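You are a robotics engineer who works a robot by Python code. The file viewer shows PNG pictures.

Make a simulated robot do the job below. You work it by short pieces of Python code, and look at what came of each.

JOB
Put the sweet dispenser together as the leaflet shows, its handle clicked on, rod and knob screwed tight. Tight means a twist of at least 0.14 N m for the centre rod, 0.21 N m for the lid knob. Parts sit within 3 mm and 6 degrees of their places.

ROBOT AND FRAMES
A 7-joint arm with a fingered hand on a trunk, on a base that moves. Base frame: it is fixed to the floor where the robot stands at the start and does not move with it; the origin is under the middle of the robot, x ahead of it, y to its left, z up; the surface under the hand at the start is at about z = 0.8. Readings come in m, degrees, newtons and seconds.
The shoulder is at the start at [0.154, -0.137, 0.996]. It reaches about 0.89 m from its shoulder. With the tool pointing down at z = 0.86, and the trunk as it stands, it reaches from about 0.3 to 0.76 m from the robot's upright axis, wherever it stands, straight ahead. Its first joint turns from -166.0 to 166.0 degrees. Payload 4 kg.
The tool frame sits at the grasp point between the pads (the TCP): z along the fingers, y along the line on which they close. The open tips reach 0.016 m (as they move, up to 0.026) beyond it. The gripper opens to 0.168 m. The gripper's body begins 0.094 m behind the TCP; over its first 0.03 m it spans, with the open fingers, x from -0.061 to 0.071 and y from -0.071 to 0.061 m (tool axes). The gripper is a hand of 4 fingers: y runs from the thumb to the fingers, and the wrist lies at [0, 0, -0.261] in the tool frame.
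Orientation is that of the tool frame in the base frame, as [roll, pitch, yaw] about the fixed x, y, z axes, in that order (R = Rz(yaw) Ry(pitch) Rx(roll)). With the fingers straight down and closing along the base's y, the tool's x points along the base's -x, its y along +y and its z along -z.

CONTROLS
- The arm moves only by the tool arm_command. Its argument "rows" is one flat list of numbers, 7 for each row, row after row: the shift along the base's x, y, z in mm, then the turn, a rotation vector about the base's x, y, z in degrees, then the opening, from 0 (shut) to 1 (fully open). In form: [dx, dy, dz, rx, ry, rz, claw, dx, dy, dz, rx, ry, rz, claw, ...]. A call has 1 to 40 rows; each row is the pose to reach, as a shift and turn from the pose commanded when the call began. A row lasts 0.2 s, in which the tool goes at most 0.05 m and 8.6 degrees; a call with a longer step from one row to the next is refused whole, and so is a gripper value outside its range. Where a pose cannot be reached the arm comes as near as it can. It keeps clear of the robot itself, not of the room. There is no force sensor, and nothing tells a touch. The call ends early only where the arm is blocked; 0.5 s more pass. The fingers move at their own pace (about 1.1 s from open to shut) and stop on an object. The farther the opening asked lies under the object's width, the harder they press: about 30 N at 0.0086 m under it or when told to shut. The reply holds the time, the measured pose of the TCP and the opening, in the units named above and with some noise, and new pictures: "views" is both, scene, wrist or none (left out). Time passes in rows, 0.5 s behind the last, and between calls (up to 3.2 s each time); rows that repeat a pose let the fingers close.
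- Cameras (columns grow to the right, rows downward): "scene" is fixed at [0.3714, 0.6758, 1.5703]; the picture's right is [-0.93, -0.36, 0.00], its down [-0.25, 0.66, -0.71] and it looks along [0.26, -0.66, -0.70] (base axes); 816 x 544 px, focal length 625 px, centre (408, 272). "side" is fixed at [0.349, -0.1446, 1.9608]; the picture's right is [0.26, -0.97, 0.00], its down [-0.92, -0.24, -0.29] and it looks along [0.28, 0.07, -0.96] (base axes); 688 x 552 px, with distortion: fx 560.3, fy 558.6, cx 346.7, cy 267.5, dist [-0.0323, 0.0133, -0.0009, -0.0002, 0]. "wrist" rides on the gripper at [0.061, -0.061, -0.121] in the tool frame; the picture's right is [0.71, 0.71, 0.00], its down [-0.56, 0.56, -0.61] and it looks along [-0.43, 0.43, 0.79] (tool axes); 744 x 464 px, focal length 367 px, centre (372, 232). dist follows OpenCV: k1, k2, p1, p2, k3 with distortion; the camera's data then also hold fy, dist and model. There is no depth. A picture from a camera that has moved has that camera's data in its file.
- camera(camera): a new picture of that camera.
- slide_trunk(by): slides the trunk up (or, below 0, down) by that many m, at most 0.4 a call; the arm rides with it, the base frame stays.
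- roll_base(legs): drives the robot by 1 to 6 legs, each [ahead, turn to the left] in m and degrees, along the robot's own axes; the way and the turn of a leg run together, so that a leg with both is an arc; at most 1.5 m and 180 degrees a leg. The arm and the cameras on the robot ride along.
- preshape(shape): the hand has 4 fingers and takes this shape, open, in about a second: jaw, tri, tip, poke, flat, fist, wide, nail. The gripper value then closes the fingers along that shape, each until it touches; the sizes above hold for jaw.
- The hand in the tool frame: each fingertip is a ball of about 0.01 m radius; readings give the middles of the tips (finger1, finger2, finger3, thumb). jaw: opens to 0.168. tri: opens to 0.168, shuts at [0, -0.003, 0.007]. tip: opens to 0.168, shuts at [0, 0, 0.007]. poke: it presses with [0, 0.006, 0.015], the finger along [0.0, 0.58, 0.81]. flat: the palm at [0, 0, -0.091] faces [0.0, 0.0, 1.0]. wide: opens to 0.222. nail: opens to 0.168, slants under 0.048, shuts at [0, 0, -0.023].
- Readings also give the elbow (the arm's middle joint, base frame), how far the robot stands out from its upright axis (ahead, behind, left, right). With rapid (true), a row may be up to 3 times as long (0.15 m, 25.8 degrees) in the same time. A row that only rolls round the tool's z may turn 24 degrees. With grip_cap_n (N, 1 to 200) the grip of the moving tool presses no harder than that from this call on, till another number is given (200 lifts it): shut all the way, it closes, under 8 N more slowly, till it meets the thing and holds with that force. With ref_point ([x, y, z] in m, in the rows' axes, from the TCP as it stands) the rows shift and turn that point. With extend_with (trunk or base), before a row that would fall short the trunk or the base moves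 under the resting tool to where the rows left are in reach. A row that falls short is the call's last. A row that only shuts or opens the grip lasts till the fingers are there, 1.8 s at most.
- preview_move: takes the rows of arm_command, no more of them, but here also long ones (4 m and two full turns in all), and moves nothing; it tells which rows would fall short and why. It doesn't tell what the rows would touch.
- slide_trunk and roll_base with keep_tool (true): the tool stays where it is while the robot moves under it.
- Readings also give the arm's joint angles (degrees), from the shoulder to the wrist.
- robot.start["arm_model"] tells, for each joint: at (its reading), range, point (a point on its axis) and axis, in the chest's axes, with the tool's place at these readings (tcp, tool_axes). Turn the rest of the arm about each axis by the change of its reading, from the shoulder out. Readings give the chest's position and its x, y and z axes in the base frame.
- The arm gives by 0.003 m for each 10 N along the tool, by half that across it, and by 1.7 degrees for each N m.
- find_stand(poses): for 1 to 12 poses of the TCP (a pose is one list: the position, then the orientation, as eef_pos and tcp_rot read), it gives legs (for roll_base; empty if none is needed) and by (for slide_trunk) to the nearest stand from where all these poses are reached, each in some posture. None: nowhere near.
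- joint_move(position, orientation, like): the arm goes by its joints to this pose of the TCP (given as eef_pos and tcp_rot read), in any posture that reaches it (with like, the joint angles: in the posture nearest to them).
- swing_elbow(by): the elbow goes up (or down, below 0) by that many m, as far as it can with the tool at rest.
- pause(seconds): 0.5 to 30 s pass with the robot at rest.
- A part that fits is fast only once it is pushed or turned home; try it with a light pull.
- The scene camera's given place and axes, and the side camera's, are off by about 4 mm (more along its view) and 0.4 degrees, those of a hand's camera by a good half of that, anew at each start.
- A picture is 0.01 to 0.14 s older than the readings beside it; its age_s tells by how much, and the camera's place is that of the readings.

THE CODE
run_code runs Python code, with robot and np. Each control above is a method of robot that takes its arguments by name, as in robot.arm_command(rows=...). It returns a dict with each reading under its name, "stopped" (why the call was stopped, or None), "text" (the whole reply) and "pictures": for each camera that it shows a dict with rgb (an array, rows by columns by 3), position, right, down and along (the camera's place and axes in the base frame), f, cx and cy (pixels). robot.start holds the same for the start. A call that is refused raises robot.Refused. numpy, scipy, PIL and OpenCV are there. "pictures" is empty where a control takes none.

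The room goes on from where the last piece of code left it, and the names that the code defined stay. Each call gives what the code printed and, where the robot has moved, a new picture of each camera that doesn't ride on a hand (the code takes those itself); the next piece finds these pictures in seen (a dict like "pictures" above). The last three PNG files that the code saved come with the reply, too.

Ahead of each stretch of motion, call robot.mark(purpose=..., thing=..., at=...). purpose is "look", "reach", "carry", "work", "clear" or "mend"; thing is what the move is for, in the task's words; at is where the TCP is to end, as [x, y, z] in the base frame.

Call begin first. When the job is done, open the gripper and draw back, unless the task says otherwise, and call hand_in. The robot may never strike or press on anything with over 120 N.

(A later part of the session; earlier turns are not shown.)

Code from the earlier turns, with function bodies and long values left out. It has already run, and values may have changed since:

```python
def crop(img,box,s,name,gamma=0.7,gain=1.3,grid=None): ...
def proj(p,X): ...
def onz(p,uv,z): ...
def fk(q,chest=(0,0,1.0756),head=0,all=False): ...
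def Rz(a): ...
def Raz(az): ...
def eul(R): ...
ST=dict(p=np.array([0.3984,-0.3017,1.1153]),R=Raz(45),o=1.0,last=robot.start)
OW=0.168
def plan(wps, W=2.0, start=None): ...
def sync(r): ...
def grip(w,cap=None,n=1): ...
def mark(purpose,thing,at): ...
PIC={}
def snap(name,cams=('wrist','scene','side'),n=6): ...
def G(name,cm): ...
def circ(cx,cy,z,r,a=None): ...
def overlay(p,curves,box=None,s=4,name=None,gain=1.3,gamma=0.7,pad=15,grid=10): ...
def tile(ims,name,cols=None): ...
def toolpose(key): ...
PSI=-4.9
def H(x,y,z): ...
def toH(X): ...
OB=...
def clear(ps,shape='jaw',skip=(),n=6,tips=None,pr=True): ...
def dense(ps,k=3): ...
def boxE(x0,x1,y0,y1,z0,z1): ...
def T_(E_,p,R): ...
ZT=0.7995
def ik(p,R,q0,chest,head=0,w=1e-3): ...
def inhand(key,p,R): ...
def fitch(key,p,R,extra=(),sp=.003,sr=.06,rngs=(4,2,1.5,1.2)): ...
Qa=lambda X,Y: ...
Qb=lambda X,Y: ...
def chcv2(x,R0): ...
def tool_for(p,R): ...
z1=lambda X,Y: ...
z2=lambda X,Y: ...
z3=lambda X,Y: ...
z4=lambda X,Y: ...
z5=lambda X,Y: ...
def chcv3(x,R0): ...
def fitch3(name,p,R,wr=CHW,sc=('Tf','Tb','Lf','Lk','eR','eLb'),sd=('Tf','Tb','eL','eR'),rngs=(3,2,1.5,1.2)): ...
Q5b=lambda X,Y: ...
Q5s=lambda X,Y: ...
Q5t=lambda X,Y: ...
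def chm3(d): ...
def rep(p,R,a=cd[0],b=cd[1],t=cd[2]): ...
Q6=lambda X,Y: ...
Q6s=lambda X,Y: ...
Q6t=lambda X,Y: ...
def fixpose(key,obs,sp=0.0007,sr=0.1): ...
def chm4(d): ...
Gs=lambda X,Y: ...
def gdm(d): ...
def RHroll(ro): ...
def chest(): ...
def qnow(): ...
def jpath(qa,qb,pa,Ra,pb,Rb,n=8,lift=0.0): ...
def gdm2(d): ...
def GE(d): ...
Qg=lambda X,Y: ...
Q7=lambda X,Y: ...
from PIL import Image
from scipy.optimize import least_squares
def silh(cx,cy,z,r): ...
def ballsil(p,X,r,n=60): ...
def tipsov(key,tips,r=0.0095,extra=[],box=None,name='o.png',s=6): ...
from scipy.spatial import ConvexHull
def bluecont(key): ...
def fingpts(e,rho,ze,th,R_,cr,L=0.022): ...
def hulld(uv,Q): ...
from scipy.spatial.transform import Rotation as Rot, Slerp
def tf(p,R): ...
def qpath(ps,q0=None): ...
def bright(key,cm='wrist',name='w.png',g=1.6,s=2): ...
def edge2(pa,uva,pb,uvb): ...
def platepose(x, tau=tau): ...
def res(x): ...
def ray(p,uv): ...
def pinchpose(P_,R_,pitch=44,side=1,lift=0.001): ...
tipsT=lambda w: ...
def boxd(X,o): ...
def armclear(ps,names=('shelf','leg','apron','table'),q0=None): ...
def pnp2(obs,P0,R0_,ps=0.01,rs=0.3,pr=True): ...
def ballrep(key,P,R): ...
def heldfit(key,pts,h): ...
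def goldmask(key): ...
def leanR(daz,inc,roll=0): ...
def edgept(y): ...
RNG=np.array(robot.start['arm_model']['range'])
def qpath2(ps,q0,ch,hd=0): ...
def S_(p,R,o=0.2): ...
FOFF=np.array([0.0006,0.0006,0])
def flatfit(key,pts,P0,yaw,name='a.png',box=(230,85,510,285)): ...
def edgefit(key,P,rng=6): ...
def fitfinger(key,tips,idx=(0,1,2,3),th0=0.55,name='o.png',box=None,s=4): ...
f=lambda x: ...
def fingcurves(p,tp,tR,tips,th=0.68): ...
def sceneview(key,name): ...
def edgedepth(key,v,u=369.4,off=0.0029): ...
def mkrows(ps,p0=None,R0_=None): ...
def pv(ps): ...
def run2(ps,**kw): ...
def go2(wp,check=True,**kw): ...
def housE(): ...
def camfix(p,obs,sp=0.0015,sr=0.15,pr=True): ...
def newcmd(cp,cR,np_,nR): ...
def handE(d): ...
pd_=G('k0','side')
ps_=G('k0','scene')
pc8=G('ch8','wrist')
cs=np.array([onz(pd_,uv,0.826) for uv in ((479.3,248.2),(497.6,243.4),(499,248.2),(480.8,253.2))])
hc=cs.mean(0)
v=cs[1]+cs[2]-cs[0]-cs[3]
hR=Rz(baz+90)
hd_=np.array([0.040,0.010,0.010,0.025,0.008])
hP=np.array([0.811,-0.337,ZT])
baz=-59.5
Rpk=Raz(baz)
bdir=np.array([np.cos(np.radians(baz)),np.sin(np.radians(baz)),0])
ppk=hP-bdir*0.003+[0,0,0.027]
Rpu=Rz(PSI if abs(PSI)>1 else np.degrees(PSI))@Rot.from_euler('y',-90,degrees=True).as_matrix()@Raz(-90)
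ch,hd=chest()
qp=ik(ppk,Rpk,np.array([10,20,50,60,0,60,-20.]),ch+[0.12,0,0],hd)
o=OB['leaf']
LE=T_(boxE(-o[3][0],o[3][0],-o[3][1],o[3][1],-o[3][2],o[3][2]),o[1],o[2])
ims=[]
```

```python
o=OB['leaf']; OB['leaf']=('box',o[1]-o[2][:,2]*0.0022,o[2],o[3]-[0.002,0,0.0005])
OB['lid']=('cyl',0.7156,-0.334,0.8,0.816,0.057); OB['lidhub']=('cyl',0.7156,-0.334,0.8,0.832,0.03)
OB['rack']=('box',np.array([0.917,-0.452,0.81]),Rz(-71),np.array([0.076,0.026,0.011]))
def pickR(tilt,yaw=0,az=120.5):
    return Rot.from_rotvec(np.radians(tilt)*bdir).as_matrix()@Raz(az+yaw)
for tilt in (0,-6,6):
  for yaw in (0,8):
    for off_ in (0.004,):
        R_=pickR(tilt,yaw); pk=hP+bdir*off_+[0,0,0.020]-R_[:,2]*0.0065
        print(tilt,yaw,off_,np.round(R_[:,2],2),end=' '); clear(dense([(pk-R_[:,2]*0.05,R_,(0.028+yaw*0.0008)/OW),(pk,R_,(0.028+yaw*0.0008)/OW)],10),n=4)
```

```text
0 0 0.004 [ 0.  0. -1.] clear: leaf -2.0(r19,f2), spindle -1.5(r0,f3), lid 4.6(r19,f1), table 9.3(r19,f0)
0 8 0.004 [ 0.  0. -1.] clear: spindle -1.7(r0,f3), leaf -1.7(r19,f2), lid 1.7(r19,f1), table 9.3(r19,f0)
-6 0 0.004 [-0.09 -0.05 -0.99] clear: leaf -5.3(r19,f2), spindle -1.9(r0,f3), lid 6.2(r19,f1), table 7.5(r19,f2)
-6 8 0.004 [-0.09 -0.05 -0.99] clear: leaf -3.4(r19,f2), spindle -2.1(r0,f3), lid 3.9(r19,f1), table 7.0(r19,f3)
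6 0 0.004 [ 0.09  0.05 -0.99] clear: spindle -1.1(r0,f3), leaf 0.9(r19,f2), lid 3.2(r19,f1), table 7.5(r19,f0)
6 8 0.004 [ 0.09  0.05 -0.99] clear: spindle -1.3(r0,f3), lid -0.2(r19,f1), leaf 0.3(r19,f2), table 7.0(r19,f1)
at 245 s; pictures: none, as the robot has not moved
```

```python
Rpk=pickR(6); ndir=np.array([np.cos(np.radians(-149.5)),np.sin(np.radians(-149.5)),0])
ppk=hP+bdir*0.0045+ndir*0.001+[0,0,0.020]-Rpk[:,2]*0.0065
mark('reach','handle',list(np.round(ppk,4)))
r=robot.roll_base(legs=[[0.125,0]]); sync(r); ST['o']=0.018/OW; print(r['eef_pos'],r['chest position'],r['robot x, y, heading'],r['stopped'],r['clock'])
hov=ppk-Rpk[:,2]*0.035
wp=[(np.array([0.73,-0.28,0.96]),Slerp([0,1],Rot.from_matrix([ST['R'],Rpk]))(0.7).as_matrix(),0.028,0.8),(hov-Rpk[:,2]*0.025,Rpk,0.028,0.7),(hov,Rpk,0.028,0.35)]
ps=plan(wp); clear(dense(ps)); print(np.round(qpath(ps)[::2])); print(pv(plan(wp+[(ppk,Rpk,0.028,0.3)])))
```

```text
[0.6293, -0.1242, 1.0158] [0.156, -0.0012, 1.0753] [0.154, -0.0013, -0.5] None 246.6
clear: leaf 17.6(r41,f2), lid 28.3(r41,f1), lidhub 32.9(r41,f1), table 42.3(r41,f0), hopper 44.6(r41,f0), spindle 50.9(r0,f1)
[[-23.  57.   4. 106.   3.  72. 104.   0.]
 [-18.  56.  12.  98.  -2.  71. 116.   0.]
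 [-12.  53.  23.  88.  -7.  70. 130.   0.]
 [ -5.  48.  33.  76. -12.  70. 145.   0.]
 [  1.  41.  43.  66. -14.  70. 156.   0.]
 [  8.  33.  54.  54. -16.  70. 167.   0.]
 [ 10.  31.  58.  52. -15.  68. 168.   0.]]
every row is in reach
fingertips at the last pose, as now bent (base frame): [[0.807, -0.36, 0.819], [0.794, -0.338, 0.819], [0.816, -0.325, 0.822], [0.829, -0.347, 0.821]]
at 247 s; pictures: scene, side
```

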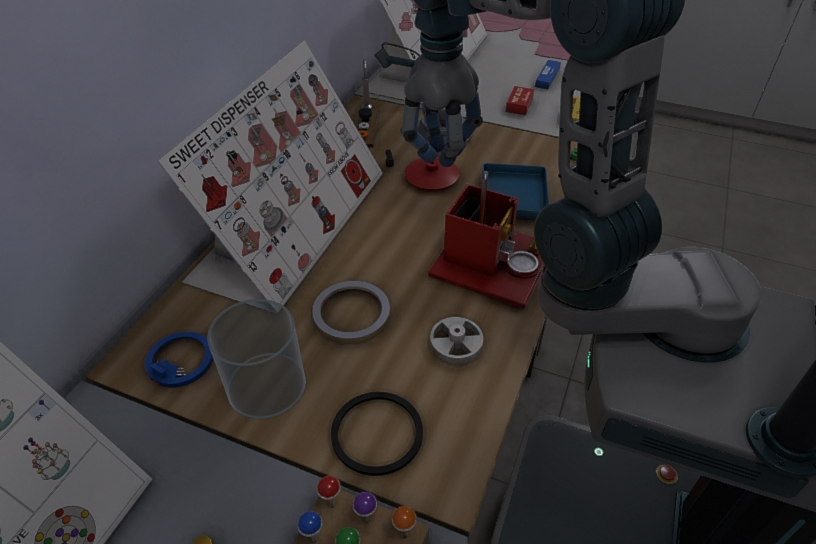

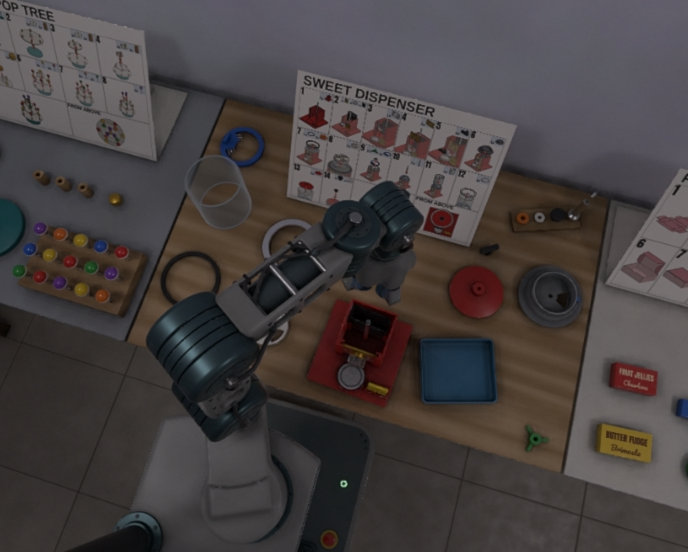

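```python
r=go2(wp,grip_cap_n=25); print(r['fingertips'])
snap('k1'); bright('k1')
hR=Rz(baz+90); o=OB['leaf']; LE=T_(boxE(-o[3][0],o[3][0],-o[3][1],o[3][1],-o[3][2],o[3][2]),o[1],o[2])
overlay(G('k1','wrist'),T_(handE(hd_),hP,hR)+LE,box=(290,90,450,240),s=7,name='a.png',gain=1.8)
```

```text
t 249.9 pos [0.8072, -0.3451, 0.8606] open 0.0276 q [10.0, 30.5, 58.0, 51.9, -14.8, 67.7, 167.1] err [-1.5 -1.5 -0.2] 0.3
[[0.0231, -0.0001, 0.0067], [0.0007, 0.0233, 0.0055], [-0.0234, 0.0004, 0.007], [-0.0003, -0.0231, 0.0072]]
at 250 s; pictures: scene, side, w.png, a.png
```

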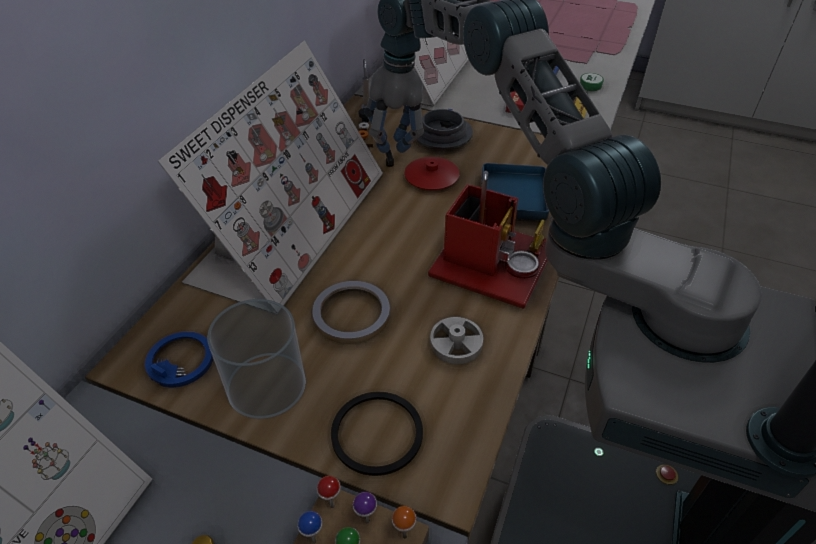

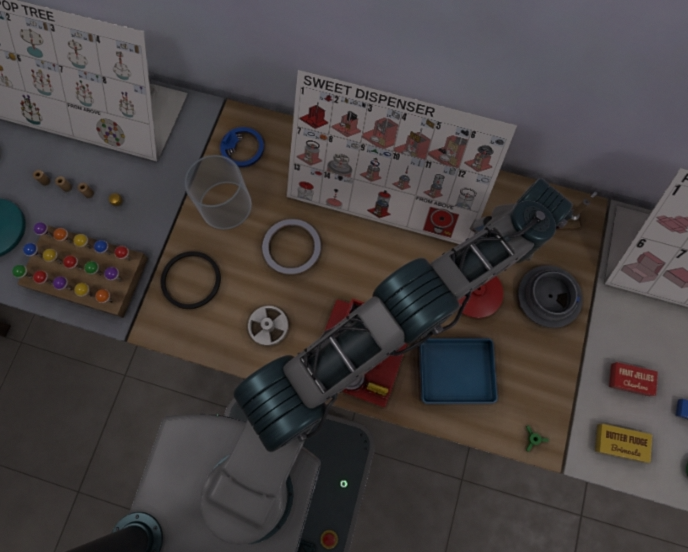

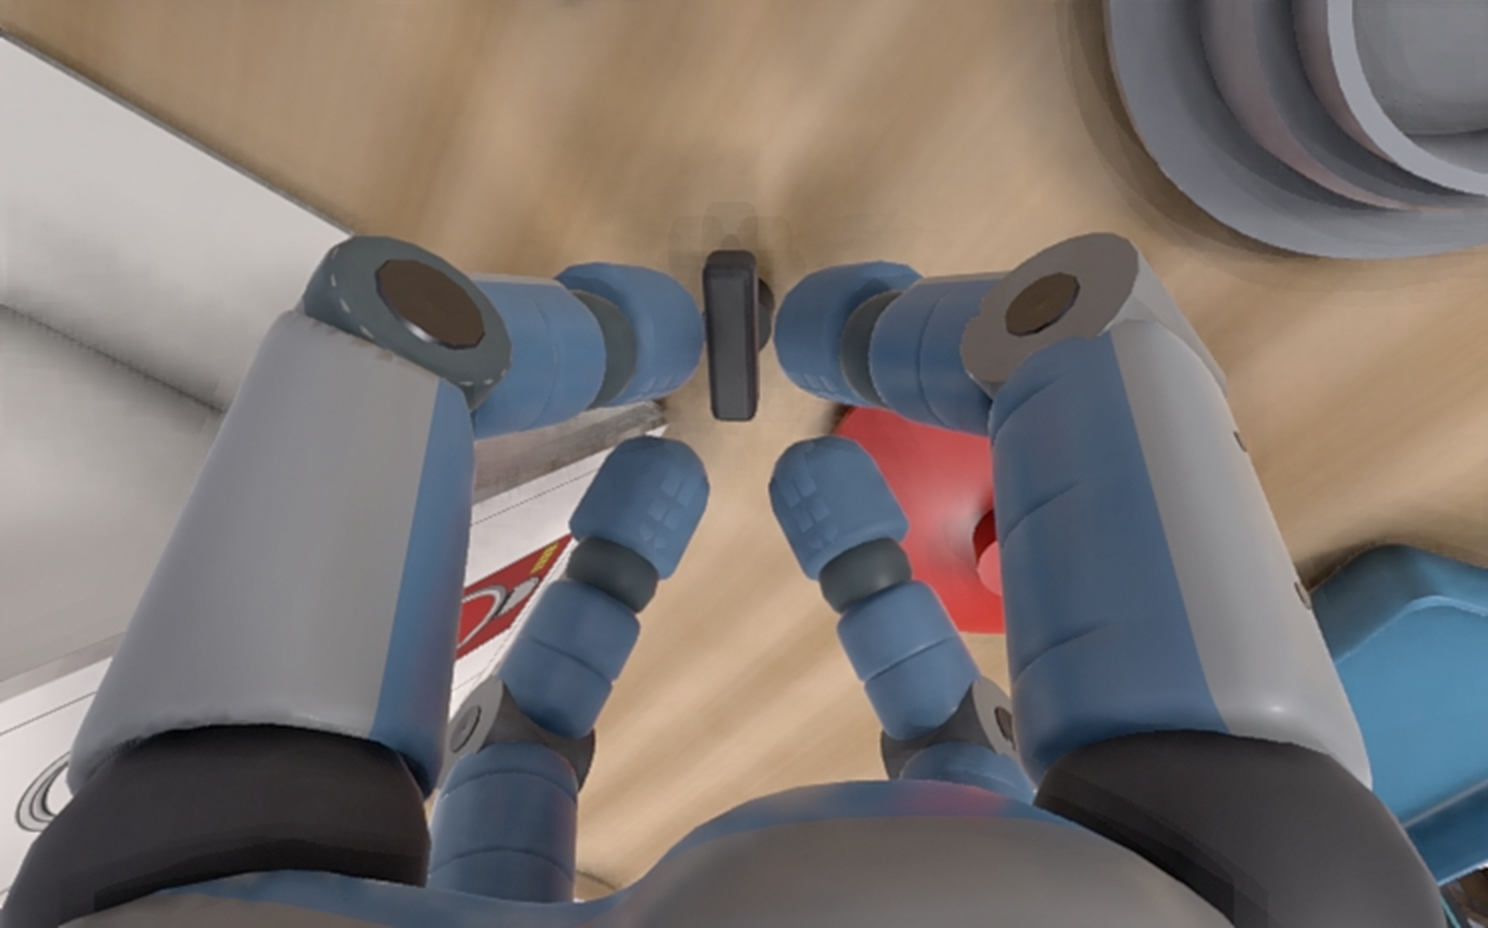

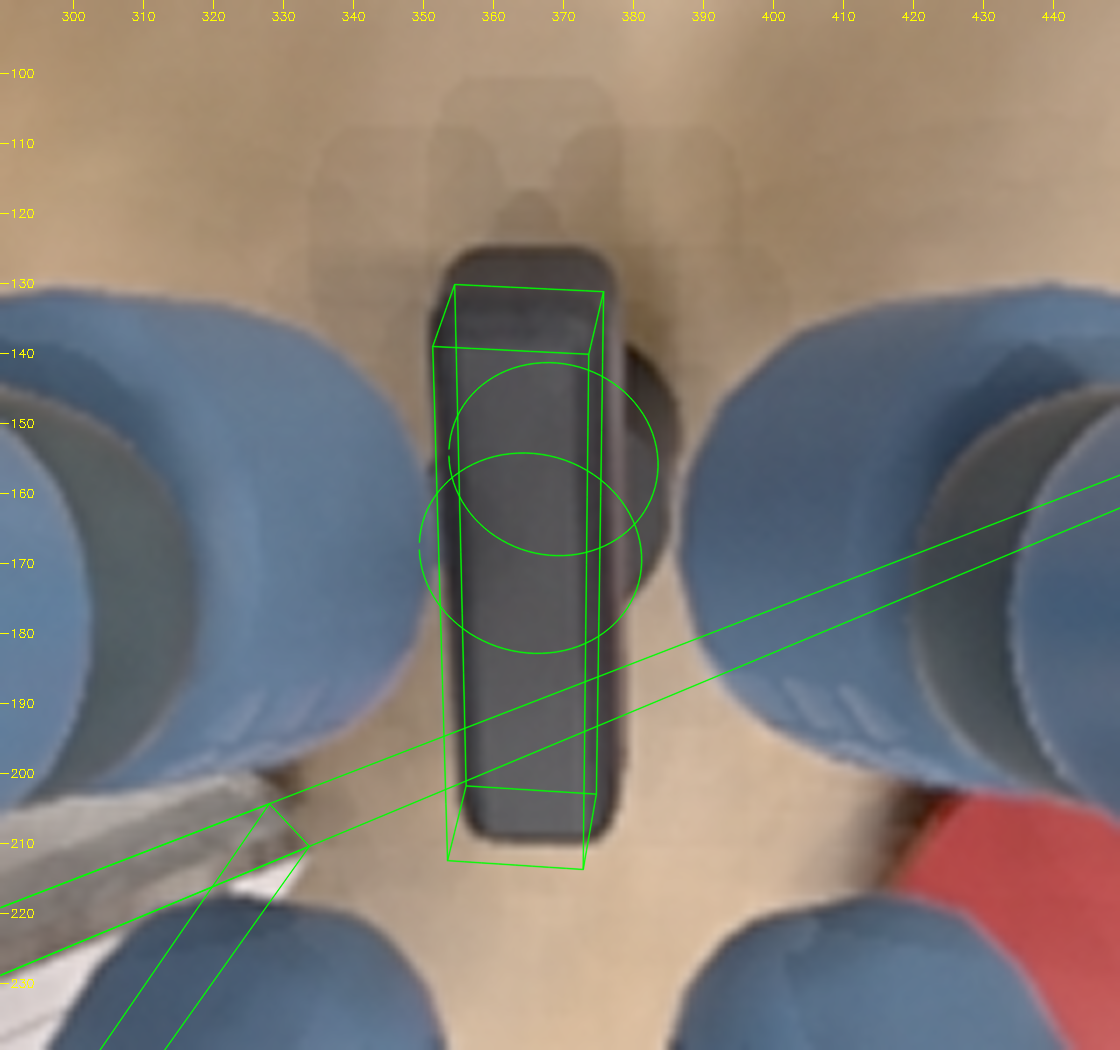

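```python
import inspect
print(ST['p'],eul(ST['R']),ST['o'])
print(hP,baz,hd_,bdir,ndir,hov,ppk)
print(list(OB.keys()) if isinstance(OB,dict) else OB)
```

```text
[ 0.80868461 -0.34358654  0.86077266] [-175.74959653    4.23875609 -104.34263322] 0.16666666666666663
[ 0.811  -0.337   0.7995] -59.5 [0.04  0.01  0.01  0.025 0.008] [ 0.50753836 -0.86162916  0.        ] [-0.86162916 -0.50753836  0.        ] [ 0.80868461 -0.34358654  0.86077266] [ 0.81183687 -0.34172971  0.82596439]
['table', 'plate', 'wl', 'wr', 'wb', 'pl', 'pr', 'spindle', 'leaf', 'globe', 'hopper', 'lid', 'rod', 'blue', 'topring', 'wheel', 'tray', 'dish', 'sign', 'bluetab', 'box', 'signfoot', 'spout', 'chute', 'floor', 'shelf', 'leg', 'apron', 'goldp', 'boss', 'lidhub', 'rack']
at 250 s; pictures: none, as the robot has not moved
```

```python
p=G('k1','wrist')
Pt,Rt=toolpose(('k1','wrist')); print(Pt,ST['p'],ST['p']-Pt)
def hcur(P_,az,d): 
    return T_(handE(d),np.array(P_),Rz(az-90))
overlay(p,hcur(hP,baz,hd_),box=(320,95,420,240),s=6,name='a.png')
crop(p['rgb'],(320,95,420,240),6,'b.png',grid=10)
Image.fromarray(p['rgb']).save('c.png')
print(baz, Rz(baz-90)[:,1])
```

```text
[ 0.80791408 -0.34448315  0.86197643] [ 0.80868461 -0.34358654  0.86077266] [ 0.00077053  0.00089662 -0.00120377]
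Traceback (most recent call last):
  File "code159", line 7, in <module>
    Image.fromarray(p['rgb']).save('c.png')
    ~~~~~~~~~~~~~~~^^^^^^^^^^
TypeError: Cannot handle this data type: (1, 1, 3), <f4
at 250 s; pictures: a.png, b.png
```

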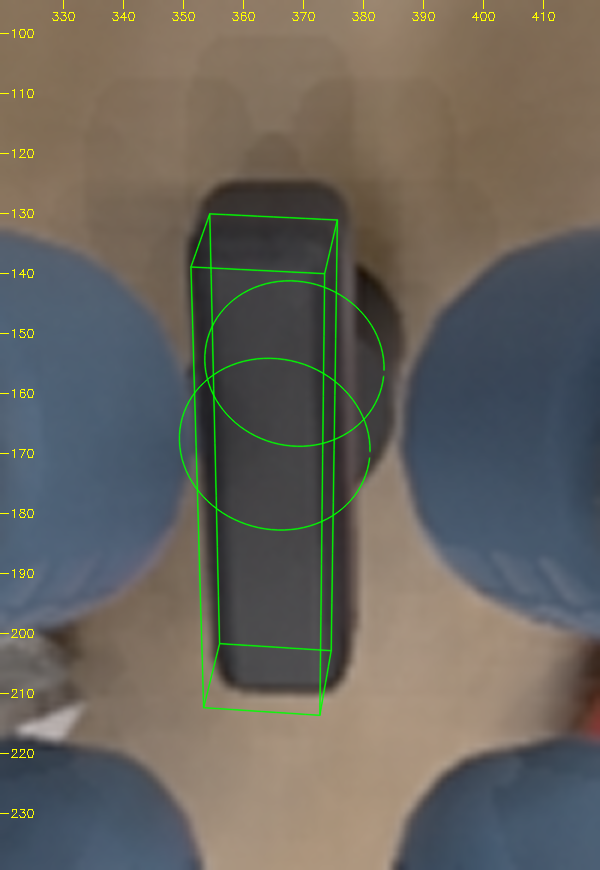

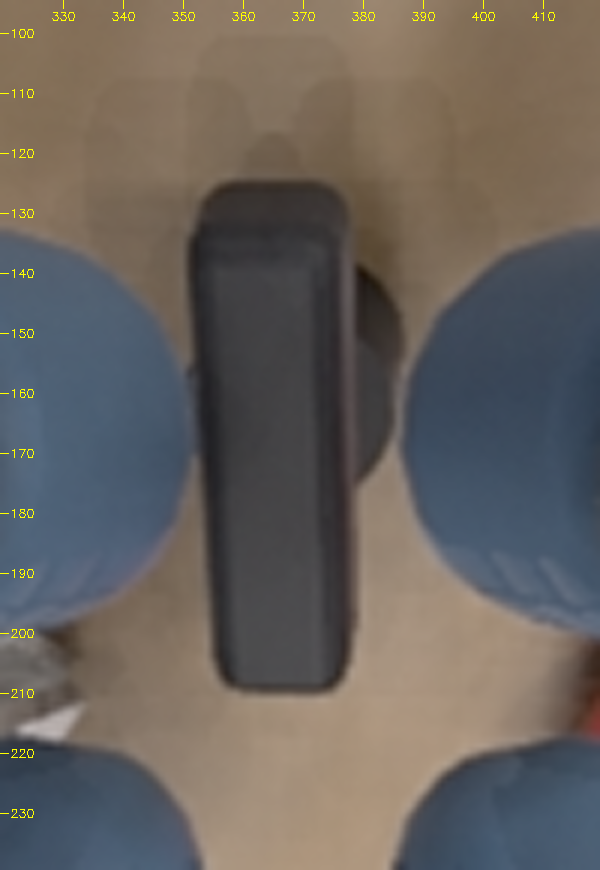

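```python
def rbox(hx,hy,hz,r,n=8):
    th=np.linspace(0,np.pi,n+1); ph=np.linspace(0,2*np.pi,2*n,endpoint=False)
    S=np.array([[np.sin(t)*np.cos(f),np.sin(t)*np.sin(f),np.cos(t)] for t in th for f in ph])*r
    return np.vstack([S+[a*(hx-r),b*(hy-r),c_*(hz-r)] for a in(-1,1) for b in(-1,1) for c_ in(-1,1)])
def hull3(p,X,step=2.0):
    uv=proj(p,X); h=ConvexHull(uv); idx=np.r_[h.vertices,h.vertices[0]]; out=[]
    for a,b in zip(idx[:-1],idx[1:]):
        n=max(1,int(np.linalg.norm(uv[a]-uv[b])/step)); out+=list(np.linspace(X[a],X[b],n,endpoint=False))
    return np.array(out)
def sdpoly(uv,pts):
    h=ConvexHull(uv); return (np.asarray(pts,float)@h.equations[:,:2].T+h.equations[:,2]).max(1)
barpts=[(351.4,137),(352.1,150),(353.9,180),(354.8,197),(356.5,207.5),(361,209.6),(371,209.6),(377,207),(378.7,198),(378.7,185),(378.3,134),(376.5,127.5),(370,124.6),(360,124.6),(354,127.6)]
hubpts=[(380,139.7),(384,143.5),(386.5,151),(385.6,160),(384,168),(380,174)]
def hmod(x):
    P_=np.array([x[0],x[1],ZT]); R_=Rz(x[2]-90)
    bar=P_+(rbox(x[4]/2,x[3]/2,x[5]/2,x[8])+[0,0,x[6]-x[5]/2])@R_.T
    hub=P_+np.vstack([circ(0,0,0,x[7]),circ(0,0,x[6]-x[5],x[7])])
    return bar,hub
x0=np.array([0.812,-0.339,-59.5,0.040,0.012,0.010,0.025,0.008,0.003]); sg=np.array([.01,.01,5,.001,.001,.001,.001,.0005,.001])
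def f(x):
    bar,hub=hmod(x); return np.r_[sdpoly(proj(p,bar),barpts)/.4,sdpoly(proj(p,hub),hubpts)/.4,(x-x0)/sg]
s=least_squares(f,x0,x_scale=sg); print(s.x.round(4),s.fun.round(1)); hx=s.x
bar,hub=hmod(hx)
ims=[overlay(p,[hull3(p,bar),hull3(p,hub)],box=(330,105,410,230),s=6)]
for nm in [k for k in PIC if k[1]=='scene'][-6:]: print(nm)
for key in [k for k in PIC if k[1]=='scene'][-3:-1]:
    q_=G(*key); ims.append(overlay(q_,[hull3(q_,bar,1),hull3(q_,hub,1)],s=14,pad=8))
tile(ims,'a.png')
```

```text
[  0.8114  -0.3396 -57.8951   0.042    0.0116   0.0114   0.0256   0.0085   0.0027] [-0.1  0.1 -0.1  0.1  0.2  0.8 -0.2 -0.1 -0.2  0.1  0.5 -0.9  0.6  0.1  0.1 -0.4  0.3  0.2  0.8  0.2 -0.8 -0.1 -0.1  0.3  2.  -0.4  1.4  0.6  1.  -0.3]
('j0', 'scene')
('j1', 'scene')
('j2', 'scene')
('j3', 'scene')
('k0', 'scene')
('k1', 'scene')
at 250 s; pictures: a.png
```

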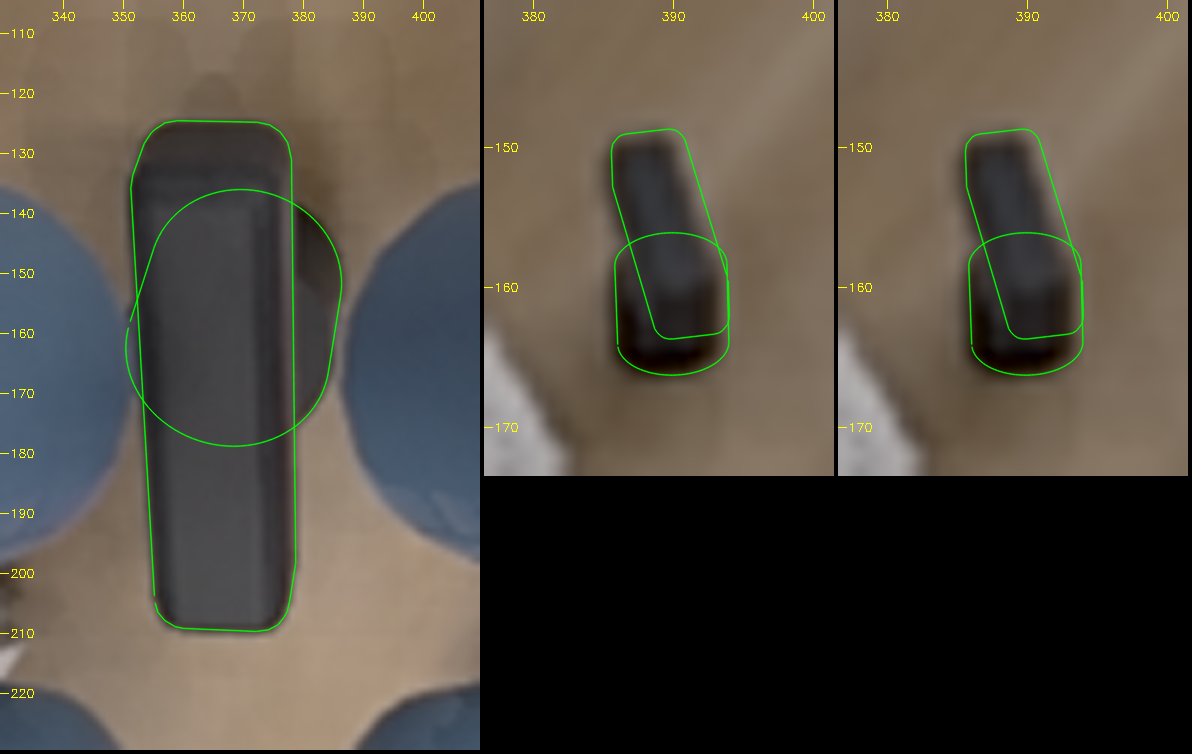

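```python
hP=np.array([hx[0],hx[1],ZT]); baz=hx[2]; hd_=[0.042,0.0116,0.0114,0.0256,0.0085]
bdir=np.array([np.cos(np.radians(baz)),np.sin(np.radians(baz)),0]); ndir=np.array([bdir[1],-bdir[0],0]); print(bdir,ndir)
off=ST['p']-Pt; dRk=ST['R']@Rt.T; print(np.degrees(Rot.from_matrix(dRk).as_rotvec()))
Rg=pickR(6,az=baz+180)
ctr=hP+[0,0,0.020]+bdir*0.003
pg=ctr-Rg@(np.array([0,0,0.007])+FOFF)
print(pg,pg+off,ppk)
ps=plan([(pg-Rg[:,2]*0.012,Rg,0.030,0.4),(pg,Rg,0.030,0.2)])
clear(dense(ps)); print(OB['leaf'])
print(pv(plan([(pg+off-Rg[:,2]*0.012,dRk@Rg,0.028,0.4),(pg+off,dRk@Rg,0.028,0.2)])))
for w in (0.028,0.030,0.032): clear([(pg,Rg,w/OW)],n=3)
```

```text
[ 0.53147106 -0.84707645  0.        ] [-0.84707645 -0.53147106  0.        ]
[-0.0572683  -0.20803607 -0.28562128]
[ 0.81306655 -0.34206149  0.82655035] [ 0.81383708 -0.34116487  0.82534658] [ 0.81183687 -0.34172971  0.82596439]
clear: leaf 1.2(r14,f2), lid 3.0(r14,f1), table 8.0(r14,f0), lidhub 15.9(r14,f1), hopper 22.9(r14,f0), apron 32.5(r14,f0)
('box', array([ 0.89347327, -0.09255122,  0.93670024]), array([[-0.02447513, -0.49658143, -0.867645  ],
       [-0.99968998,  0.0161283 ,  0.01896919],
       [-0.00457389, -0.86784028,  0.49682222]]), array([0.209 , 0.151 , 0.0025]))
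every row is in reach
fingertips at the last pose, as now bent (base frame): [[0.809, -0.365, 0.817], [0.791, -0.337, 0.818], [0.819, -0.32, 0.822], [0.836, -0.348, 0.821]]
clear: leaf 2.1(r0,f2), lid 3.9(r0,f1), table 8.1(r0,f0)
clear: leaf 1.2(r0,f2), lid 3.0(r0,f1), table 8.0(r0,f0)
clear: leaf 0.4(r0,f2), lid 2.2(r0,f1), table 8.0(r0,f0)
at 250 s; pictures: scene, side
```

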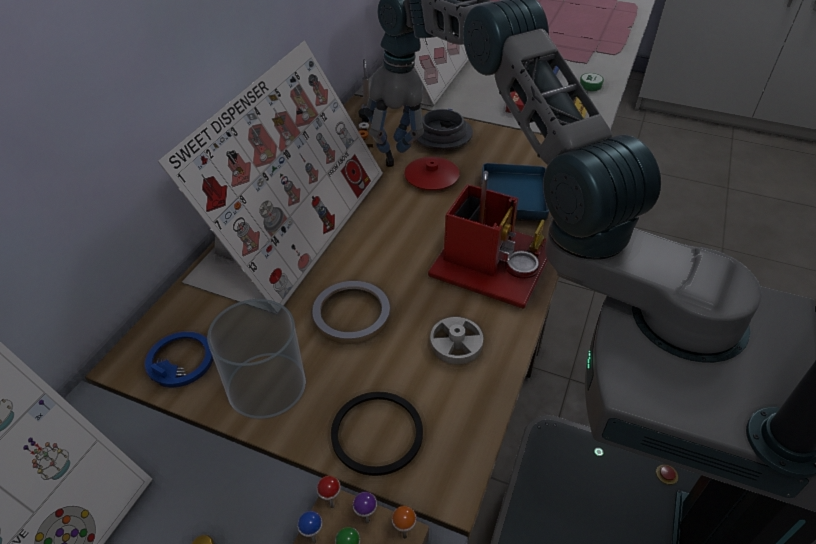

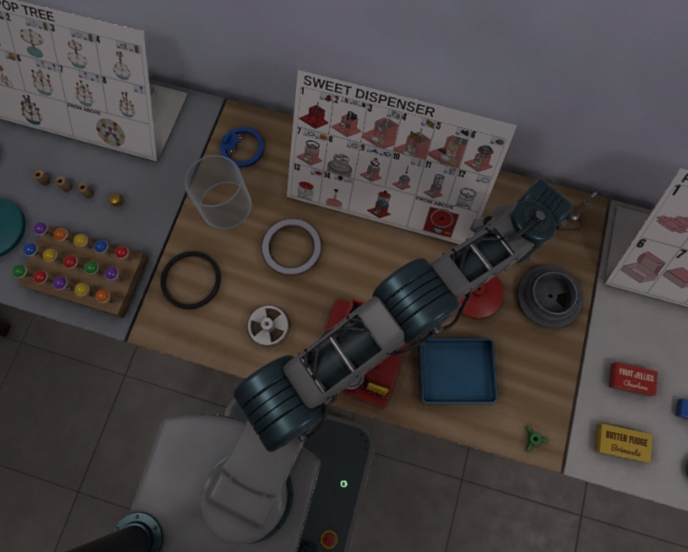

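```python
mark('reach','handle',pg+off)
r=go2([(pg+off-Rg[:,2]*0.012,dRk@Rg,0.028,0.45),(pg+off,dRk@Rg,0.028,0.2)])
snap('k2',('wrist',),4)
r=grip(0.0,cap=25)
snap('k3',('wrist',),4)
ims=[]
for k in('k2','k3'):
    p=G(k,'wrist'); bar,hub=hmod(hx); ims.append(overlay(p,[hull3(p,bar),hull3(p,hub)],box=(290,130,450,320),s=4))
tile(ims,'a.png')
```

```text
t 251.4 pos [0.8131, -0.3429, 0.8248] open 0.0276 q [10.2, 29.8, 62.1, 51.7, -13.7, 63.6, 165.4] err [-0.7 -1.7 -0.5] 0.34
t 252.3 pos [0.8131, -0.3428, 0.8249] rot [-175.5, 4.5, -103.2] open 0.0222 q [10.1, 29.8, 62.1, 51.7, -13.7, 63.6, 165.4] stopped None err mm [-0.7 -1.6 -0.4] deg 0.34
tips [[0.0177, -0.0003, 0.0053], [0.0, 0.0152, 0.0045], [-0.0146, -0.0003, 0.0034], [-0.0001, -0.0168, 0.0048]]
at 252 s; pictures: scene, side, a.png
```

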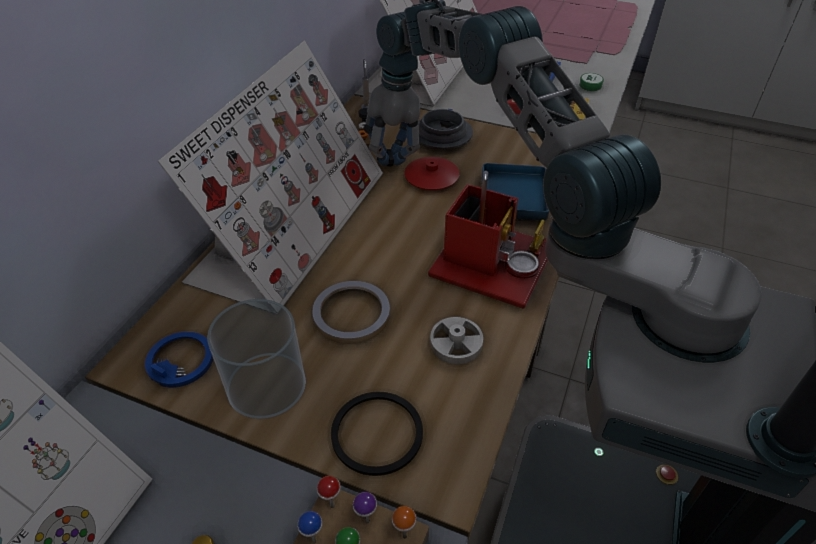

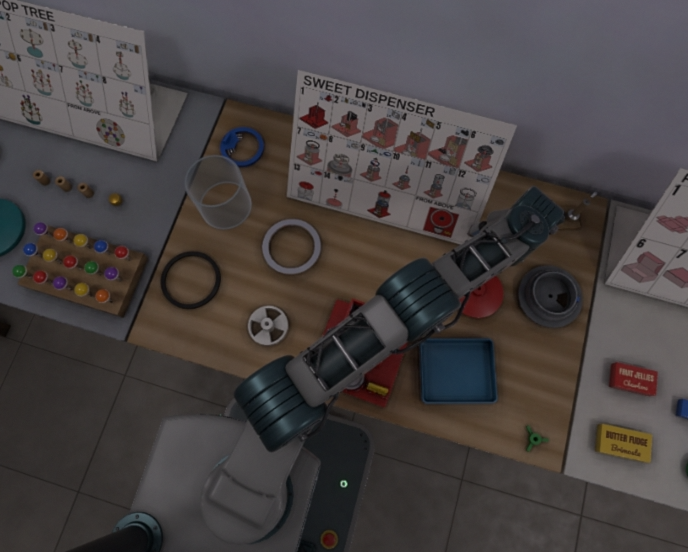

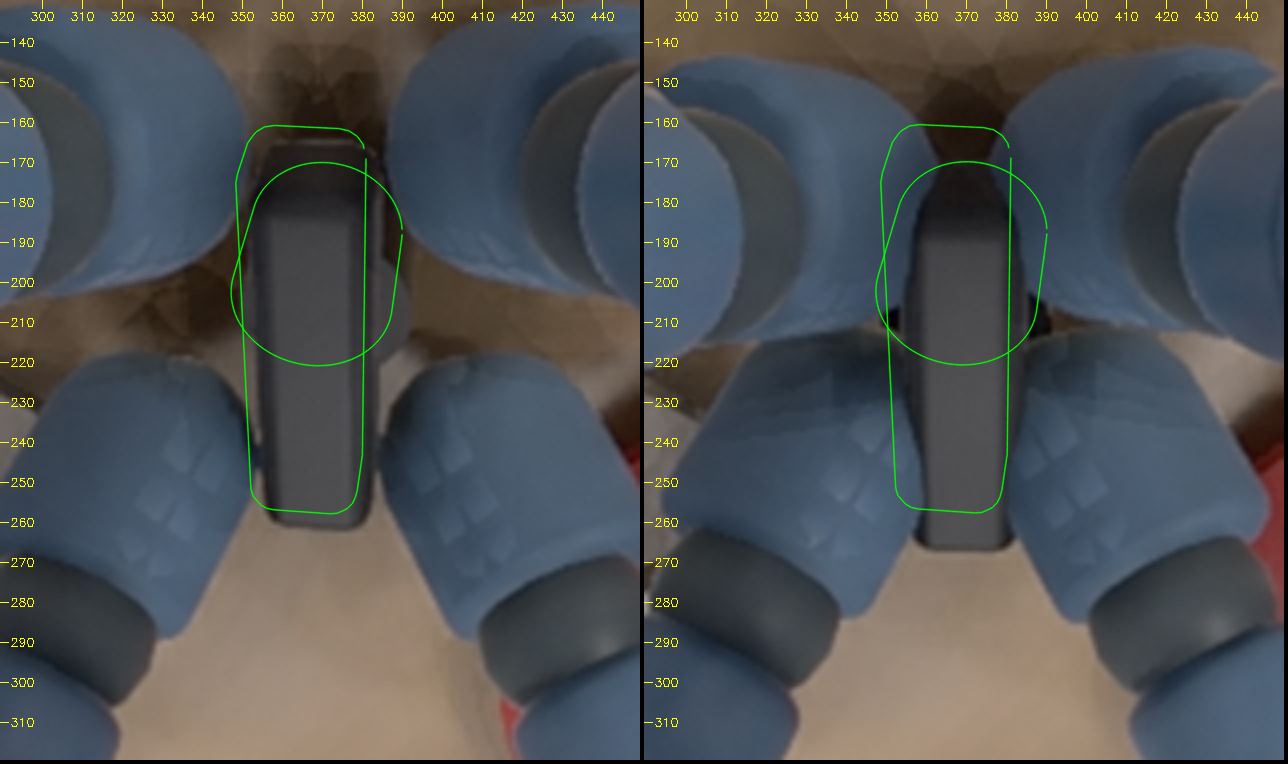

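```python
p2=G('k2','wrist');p3=G('k3','wrist')
tile([crop(p2['rgb'],(335,150,405,280),7,None,gamma=0.6,gain=1.6,grid=10),crop(p3['rgb'],(335,150,405,280),7,None,gamma=0.6,gain=1.6,grid=10)],'a.png')
for k,pp in(('k1',G('k1','wrist')),('k2',p2),('k3',p3)):
    Pt_,Rt_=toolpose((k,'wrist')); print(k,Pt_.round(4),eul(Rt_))
    g=pp['rgb'].mean(2)[:,365:373].mean(1)
    d=np.gradient(g); idx=[i for i in range(115,280) if abs(d[i])>1.5 and abs(d[i])>=abs(d[i-1]) and abs(d[i])>=abs(d[i+1])]
    print([(i,round(d[i],1)) for i in idx])
```

```text
k1 [ 0.8079 -0.3445  0.862 ] [-175.96591718    4.24321234 -104.07300887]
[(117, np.float32(-3.3)), (125, np.float32(-13.0)), (135, np.float32(1.9)), (139, np.float32(1.6)), (210, np.float32(28.8)), (217, np.float32(1.7))]
k2 [ 0.8112 -0.3421  0.8254] [-175.62932311    4.51805107 -103.11771435]
[(140, np.float32(-3.9)), (145, np.float32(-2.2)), (150, np.float32(-3.1)), (155, np.float32(-1.6)), (164, np.float32(8.9)), (166, np.float32(-6.6)), (185, np.float32(3.5)), (262, np.float32(15.6))]
k3 [ 0.8113 -0.342   0.8255] [-175.61783782    4.51306288 -103.12462199]
[(136, np.float32(-2.0)), (139, np.float32(-2.3)), (146, np.float32(-4.1)), (149, np.float32(-3.5)), (190, np.float32(4.0)), (265, np.float32(-2.1)), (268, np.float32(17.9)), (270, np.float32(-2.2))]
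at 252 s; pictures: a.png
```

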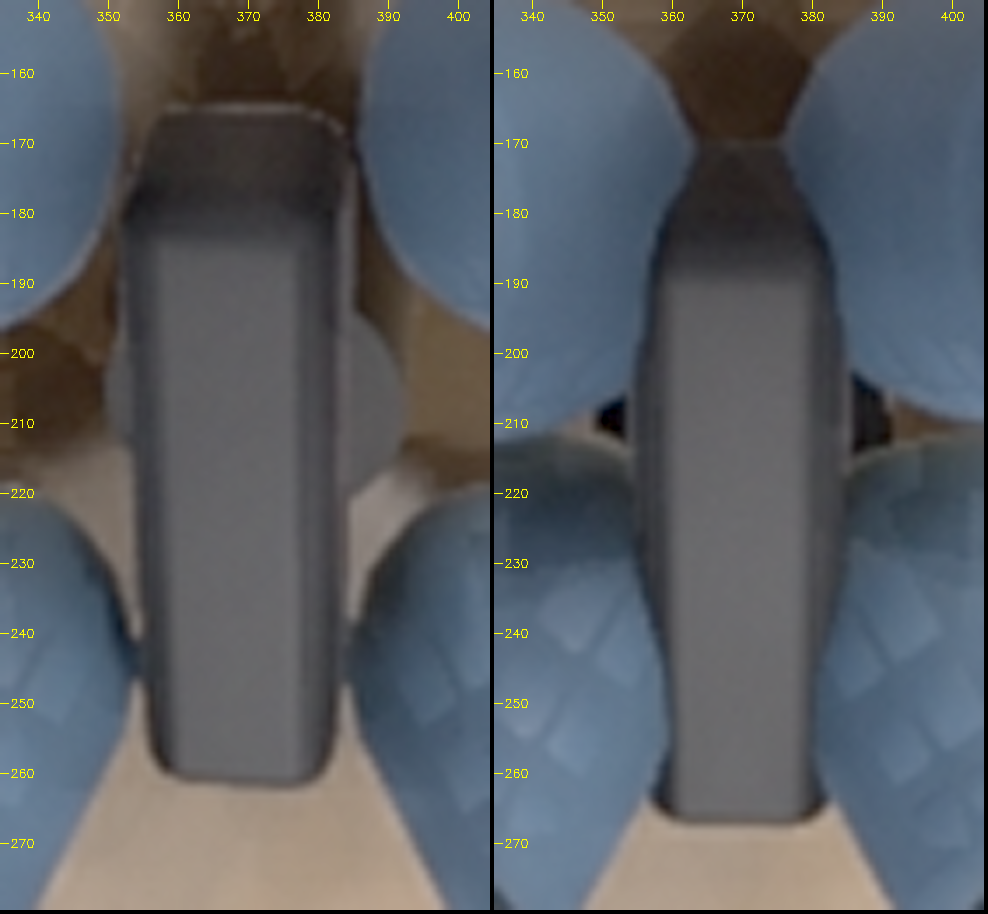

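```python
def hloc(d):
    L,W,T,Ht,rh,rr=d
    return rbox(W/2,L/2,T/2,rr)+[0,0,Ht-T/2], np.vstack([circ(0,0,0,rh),circ(0,0,Ht-T,rh)])
hd6=[hx[3],hx[4],hx[5],hx[6],hx[7],hx[8]]
barL,hubL=hloc(hd6)
pts2=[(362,165.6),(376,165.9),(352.3,183),(353.2,215),(354.4,232),(356,256),(362,261.2),(376,261.9),(382.5,255),(384.3,228),(385.3,185)]
hub2=[(349.3,204),(392.4,207),(387,196.5),(386.5,218.5)]
pts3=[(369,170.2),(363,267.4),(376,267.5),(354.3,210),(385.6,212),(356.8,263.5),(382.6,263.5)]
hub3=[(348.8,209.5),(391.5,210)]
def fith(key,pts,hp,P0,R0,sp=(.01,.01,.01),sr=(1,1,5)):
    p=G(key,'wrist')
    def mk(x): return P0+x[:3],Rot.from_rotvec(np.radians(x[3:])).as_matrix()@R0
    def f(x):
        P_,R_=mk(x); return np.r_[sdpoly(proj(p,P_+barL@R_.T),pts)/.4,sdpoly(proj(p,P_+hubL@R_.T),hp)/.6,x[:3]/np.array(sp),x[3:]/np.array(sr)]
    s=least_squares(f,np.zeros(6),x_scale=[.001]*3+[1]*3); print(key,(s.x[:3]*1e3).round(1),s.x[3:].round(1),s.fun.round(1))
    P_,R_=mk(s.x); HP,HR=inhand((key,'wrist'),P_,R_); cb=HP+HR@[0,0,hd6[3]-hd6[2]/2]-FOFF
    print(' bar centre in tool',(cb*1e3).round(1),'along',round((cb[0]-cb[1])*707,1),'lat',round((cb[0]+cb[1])*707,1)); return P_,R_
P2,R2=fith('k2',pts2,hub2,hP,Rz(baz-90),sp=(.01,.01,.0007),sr=(.1,.1,5))
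P3,R3=fith('k3',pts3,hub3,P2,R2,sp=(.003,.003,.003),sr=(3,3,5))
```

```text
k2 [-2.   0.5  0.6] [ 0.  -0.1  0.2] [-0.4  0.4 -0.5  1.  -0.  -0.9  0.9  0.5  0.8  2.   2.9  2.4  2.1 -8.9 -0.9 -0.2  0.1  0.9  0.5 -0.8  0. ]
 bar centre in tool [-2.7  2.3  5.4] along -3.6 lat -0.3
k3 [ 1.5 -0.8  5.4] [ 1.7 -4.9 -0.9] [-0.1  0.4 -0.   0.3  0.8 -0.6 -0.4  1.4  0.5  0.5 -0.3  1.8  0.6 -1.6 -0.2]
 bar centre in tool [-1.6  1.9  0.1] along -2.5 lat 0.2
at 252 s; pictures: none, as the robot has not moved
```

```python
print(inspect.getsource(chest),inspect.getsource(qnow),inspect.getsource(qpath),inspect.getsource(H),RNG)
print(chest(),qnow()); print(eul(Rpu),Rpu.round(3))
print(ST['last']['text'])
```

```text
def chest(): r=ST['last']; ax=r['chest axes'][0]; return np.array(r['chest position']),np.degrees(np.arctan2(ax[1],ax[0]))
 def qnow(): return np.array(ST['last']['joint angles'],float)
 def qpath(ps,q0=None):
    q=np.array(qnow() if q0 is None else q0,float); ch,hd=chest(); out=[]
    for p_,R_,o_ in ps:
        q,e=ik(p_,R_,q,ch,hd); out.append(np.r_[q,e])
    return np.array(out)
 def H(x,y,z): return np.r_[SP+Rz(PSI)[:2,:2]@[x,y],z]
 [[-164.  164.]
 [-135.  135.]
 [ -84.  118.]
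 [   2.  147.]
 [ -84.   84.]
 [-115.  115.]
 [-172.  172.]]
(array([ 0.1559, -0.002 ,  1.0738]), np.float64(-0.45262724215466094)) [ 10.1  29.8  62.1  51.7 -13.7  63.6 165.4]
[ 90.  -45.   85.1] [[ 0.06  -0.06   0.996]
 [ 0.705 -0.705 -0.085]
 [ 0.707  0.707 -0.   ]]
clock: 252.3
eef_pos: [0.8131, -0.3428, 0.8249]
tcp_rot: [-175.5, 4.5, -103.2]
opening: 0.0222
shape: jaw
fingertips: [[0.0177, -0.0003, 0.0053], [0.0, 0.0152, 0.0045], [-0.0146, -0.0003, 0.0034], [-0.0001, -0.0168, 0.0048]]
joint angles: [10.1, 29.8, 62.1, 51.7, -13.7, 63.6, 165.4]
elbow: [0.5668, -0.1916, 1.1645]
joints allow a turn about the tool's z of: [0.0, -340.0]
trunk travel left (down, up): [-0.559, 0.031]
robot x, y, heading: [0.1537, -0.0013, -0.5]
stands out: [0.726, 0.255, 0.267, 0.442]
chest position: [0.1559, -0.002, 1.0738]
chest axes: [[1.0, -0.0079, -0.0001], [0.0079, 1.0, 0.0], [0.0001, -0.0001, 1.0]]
at 252 s; pictures: none, as the robot has not moved
```

```python
rng_=np.random.default_rng(0)
def allik(p,R,ch,hd=0,n=25,tol=1.0):
    out=[]
    for k in range(n):
        q0=rng_.uniform(RNG[:,0]*0.8,RNG[:,1]*0.8); q,e=ik(p,R,q0,ch,hd)
        if e<tol: out.append(np.r_[q,np.minimum(q-RNG[:,0],RNG[:,1]-q).min()])
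    out.sort(key=lambda v:-v[-1]); return out
import time
t0=time.time()
for cx in(-0.15,-0.22,-0.28,-0.34):
    S=allik(H(-0.085,0.003,0.877),Rpu,np.array([cx,0,1.074]),n=30)
    print(cx,len(S))
    for fam in(-1,1):
        for v in [v for v in S if np.sign(v[1])==fam][:2]: 
            J=fk(v[:7],np.array([cx,0,1.074]),0,all=True)[2]; print('   ',v.round(0),J[1].round(2),J[3].round(2))
print(time.time()-t0)
```

```text
-0.15 24
    [ 78. -80.  68. 117. -52. -99.  -6.  16.] [-0.06 -0.16  0.99] [ 0.2  -0.15  1.14]
    [  67.  -70.   66.  125.  -37. -103.    8.   12.] [-0.03 -0.15  0.99] [ 0.23 -0.14  1.15]
    [-74. 130.  79.  87. -80. -37. -28.   4.] [-0.04  0.16  0.99] [ 0.1  -0.06  1.09]
    [-76. 132.  80.  85. -78. -37. -26.   3.] [-0.05  0.16  0.99] [ 0.1  -0.06  1.09]
-0.22 22
    [ 59. -57.  69. 114. -52. -94.  -6.  22.] [-0.07 -0.14  0.99] [ 0.18 -0.15  1.14]
    [  86. -108.   75.   90.   63.  -60.  104.   21.] [-0.15 -0.17  0.99] [ 0.09 -0.07  1.11]
    [  -0.   14.   65.  129.   34. -107.   78.    8.] [0.01 0.   0.99] [ 0.25 -0.06  1.15]
    [  -3.   19.   66.  128.   38. -107.   82.    8.] [0.01 0.01 0.99] [ 0.25 -0.06  1.15]
-0.28 28
    [  89. -105.   78.   72.   36.  -54.   76.   30.] [-0.22 -0.17  0.99] [ 0.04 -0.1   1.09]
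    [ 43. -35.  70. 108. -55. -86. -10.  29.] [-0.1  -0.11  0.99] [ 0.16 -0.15  1.13]
    [  5.   2.  66. 118.  37. -94.  82.  21.] [-0.05 -0.01  0.99] [ 0.2  -0.05  1.15]
    [ -8.  18.  71. 112.  62. -96. 107.  19.] [-0.06  0.02  0.99] [ 0.2  -0.02  1.13]
-0.34 22
    [ 24. -10.  69. 102. -43. -78.   3.  38.] [-0.13 -0.07  0.99] [ 0.12 -0.13  1.13]
    [ 24. -11.  69. 102. -41. -78.   5.  37.] [-0.13 -0.07  0.99] [ 0.12 -0.12  1.14]
    [-44.  82.  80.  70. -52. -47.   1.  32.] [-0.16  0.12  0.99] [ 0.05 -0.05  1.08]
    [-59.  96.  87.  52. -43. -40.  14.  31.] [-0.2   0.14  0.99] [ 0.02 -0.01  1.05]
80.55727434158325
at 252 s; pictures: none, as the robot has not moved
```

```python
mark('carry','handle',H(-0.080,0.003,0.877))
p0=ST['p'].copy(); R0h=ST['R'].copy()
wp=[(p0-R0h[:,2]*0.008,R0h,0,0.15),(p0-R0h[:,2]*0.045,R0h,0,0.45),(np.array([0.80,-0.335,0.935]),Raz(165),0,0.8)]
clear(dense(plan([(w[0],w[1],0.022,w[3]) for w in wp],start=S_(p0,R0h,0.022/OW)))[3:],n=4)
r=go2(wp)
snap('k4',n=4)
print(r['fingertips'])
tile([crop(PIC['k3','wrist']['rgb'],(320,140,420,290),5,None,gamma=0.6,gain=1.5,grid=10),crop(PIC['k4','wrist']['rgb'],(320,140,420,290),5,None,gamma=0.6,gain=1.5,grid=10)],'a.png')
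```

```text
clear: leaf 4.2(r0,f2), lid 8.0(r0,f1), table 10.8(r0,f1), lidhub 19.9(r0,f1)
t 255.0 pos [0.7991, -0.337, 0.9369] open 0.0223 q [8.0, 27.9, 54.3, 43.0, -0.4, 83.0, 114.0] err [-0.9 -2.   1.9] 0.36
[[0.0177, -0.0003, 0.0053], [0.0, 0.0152, 0.0045], [-0.0146, -0.0003, 0.0034], [0.0, -0.016, 0.0048]]
at 255 s; pictures: scene, side, a.png
```

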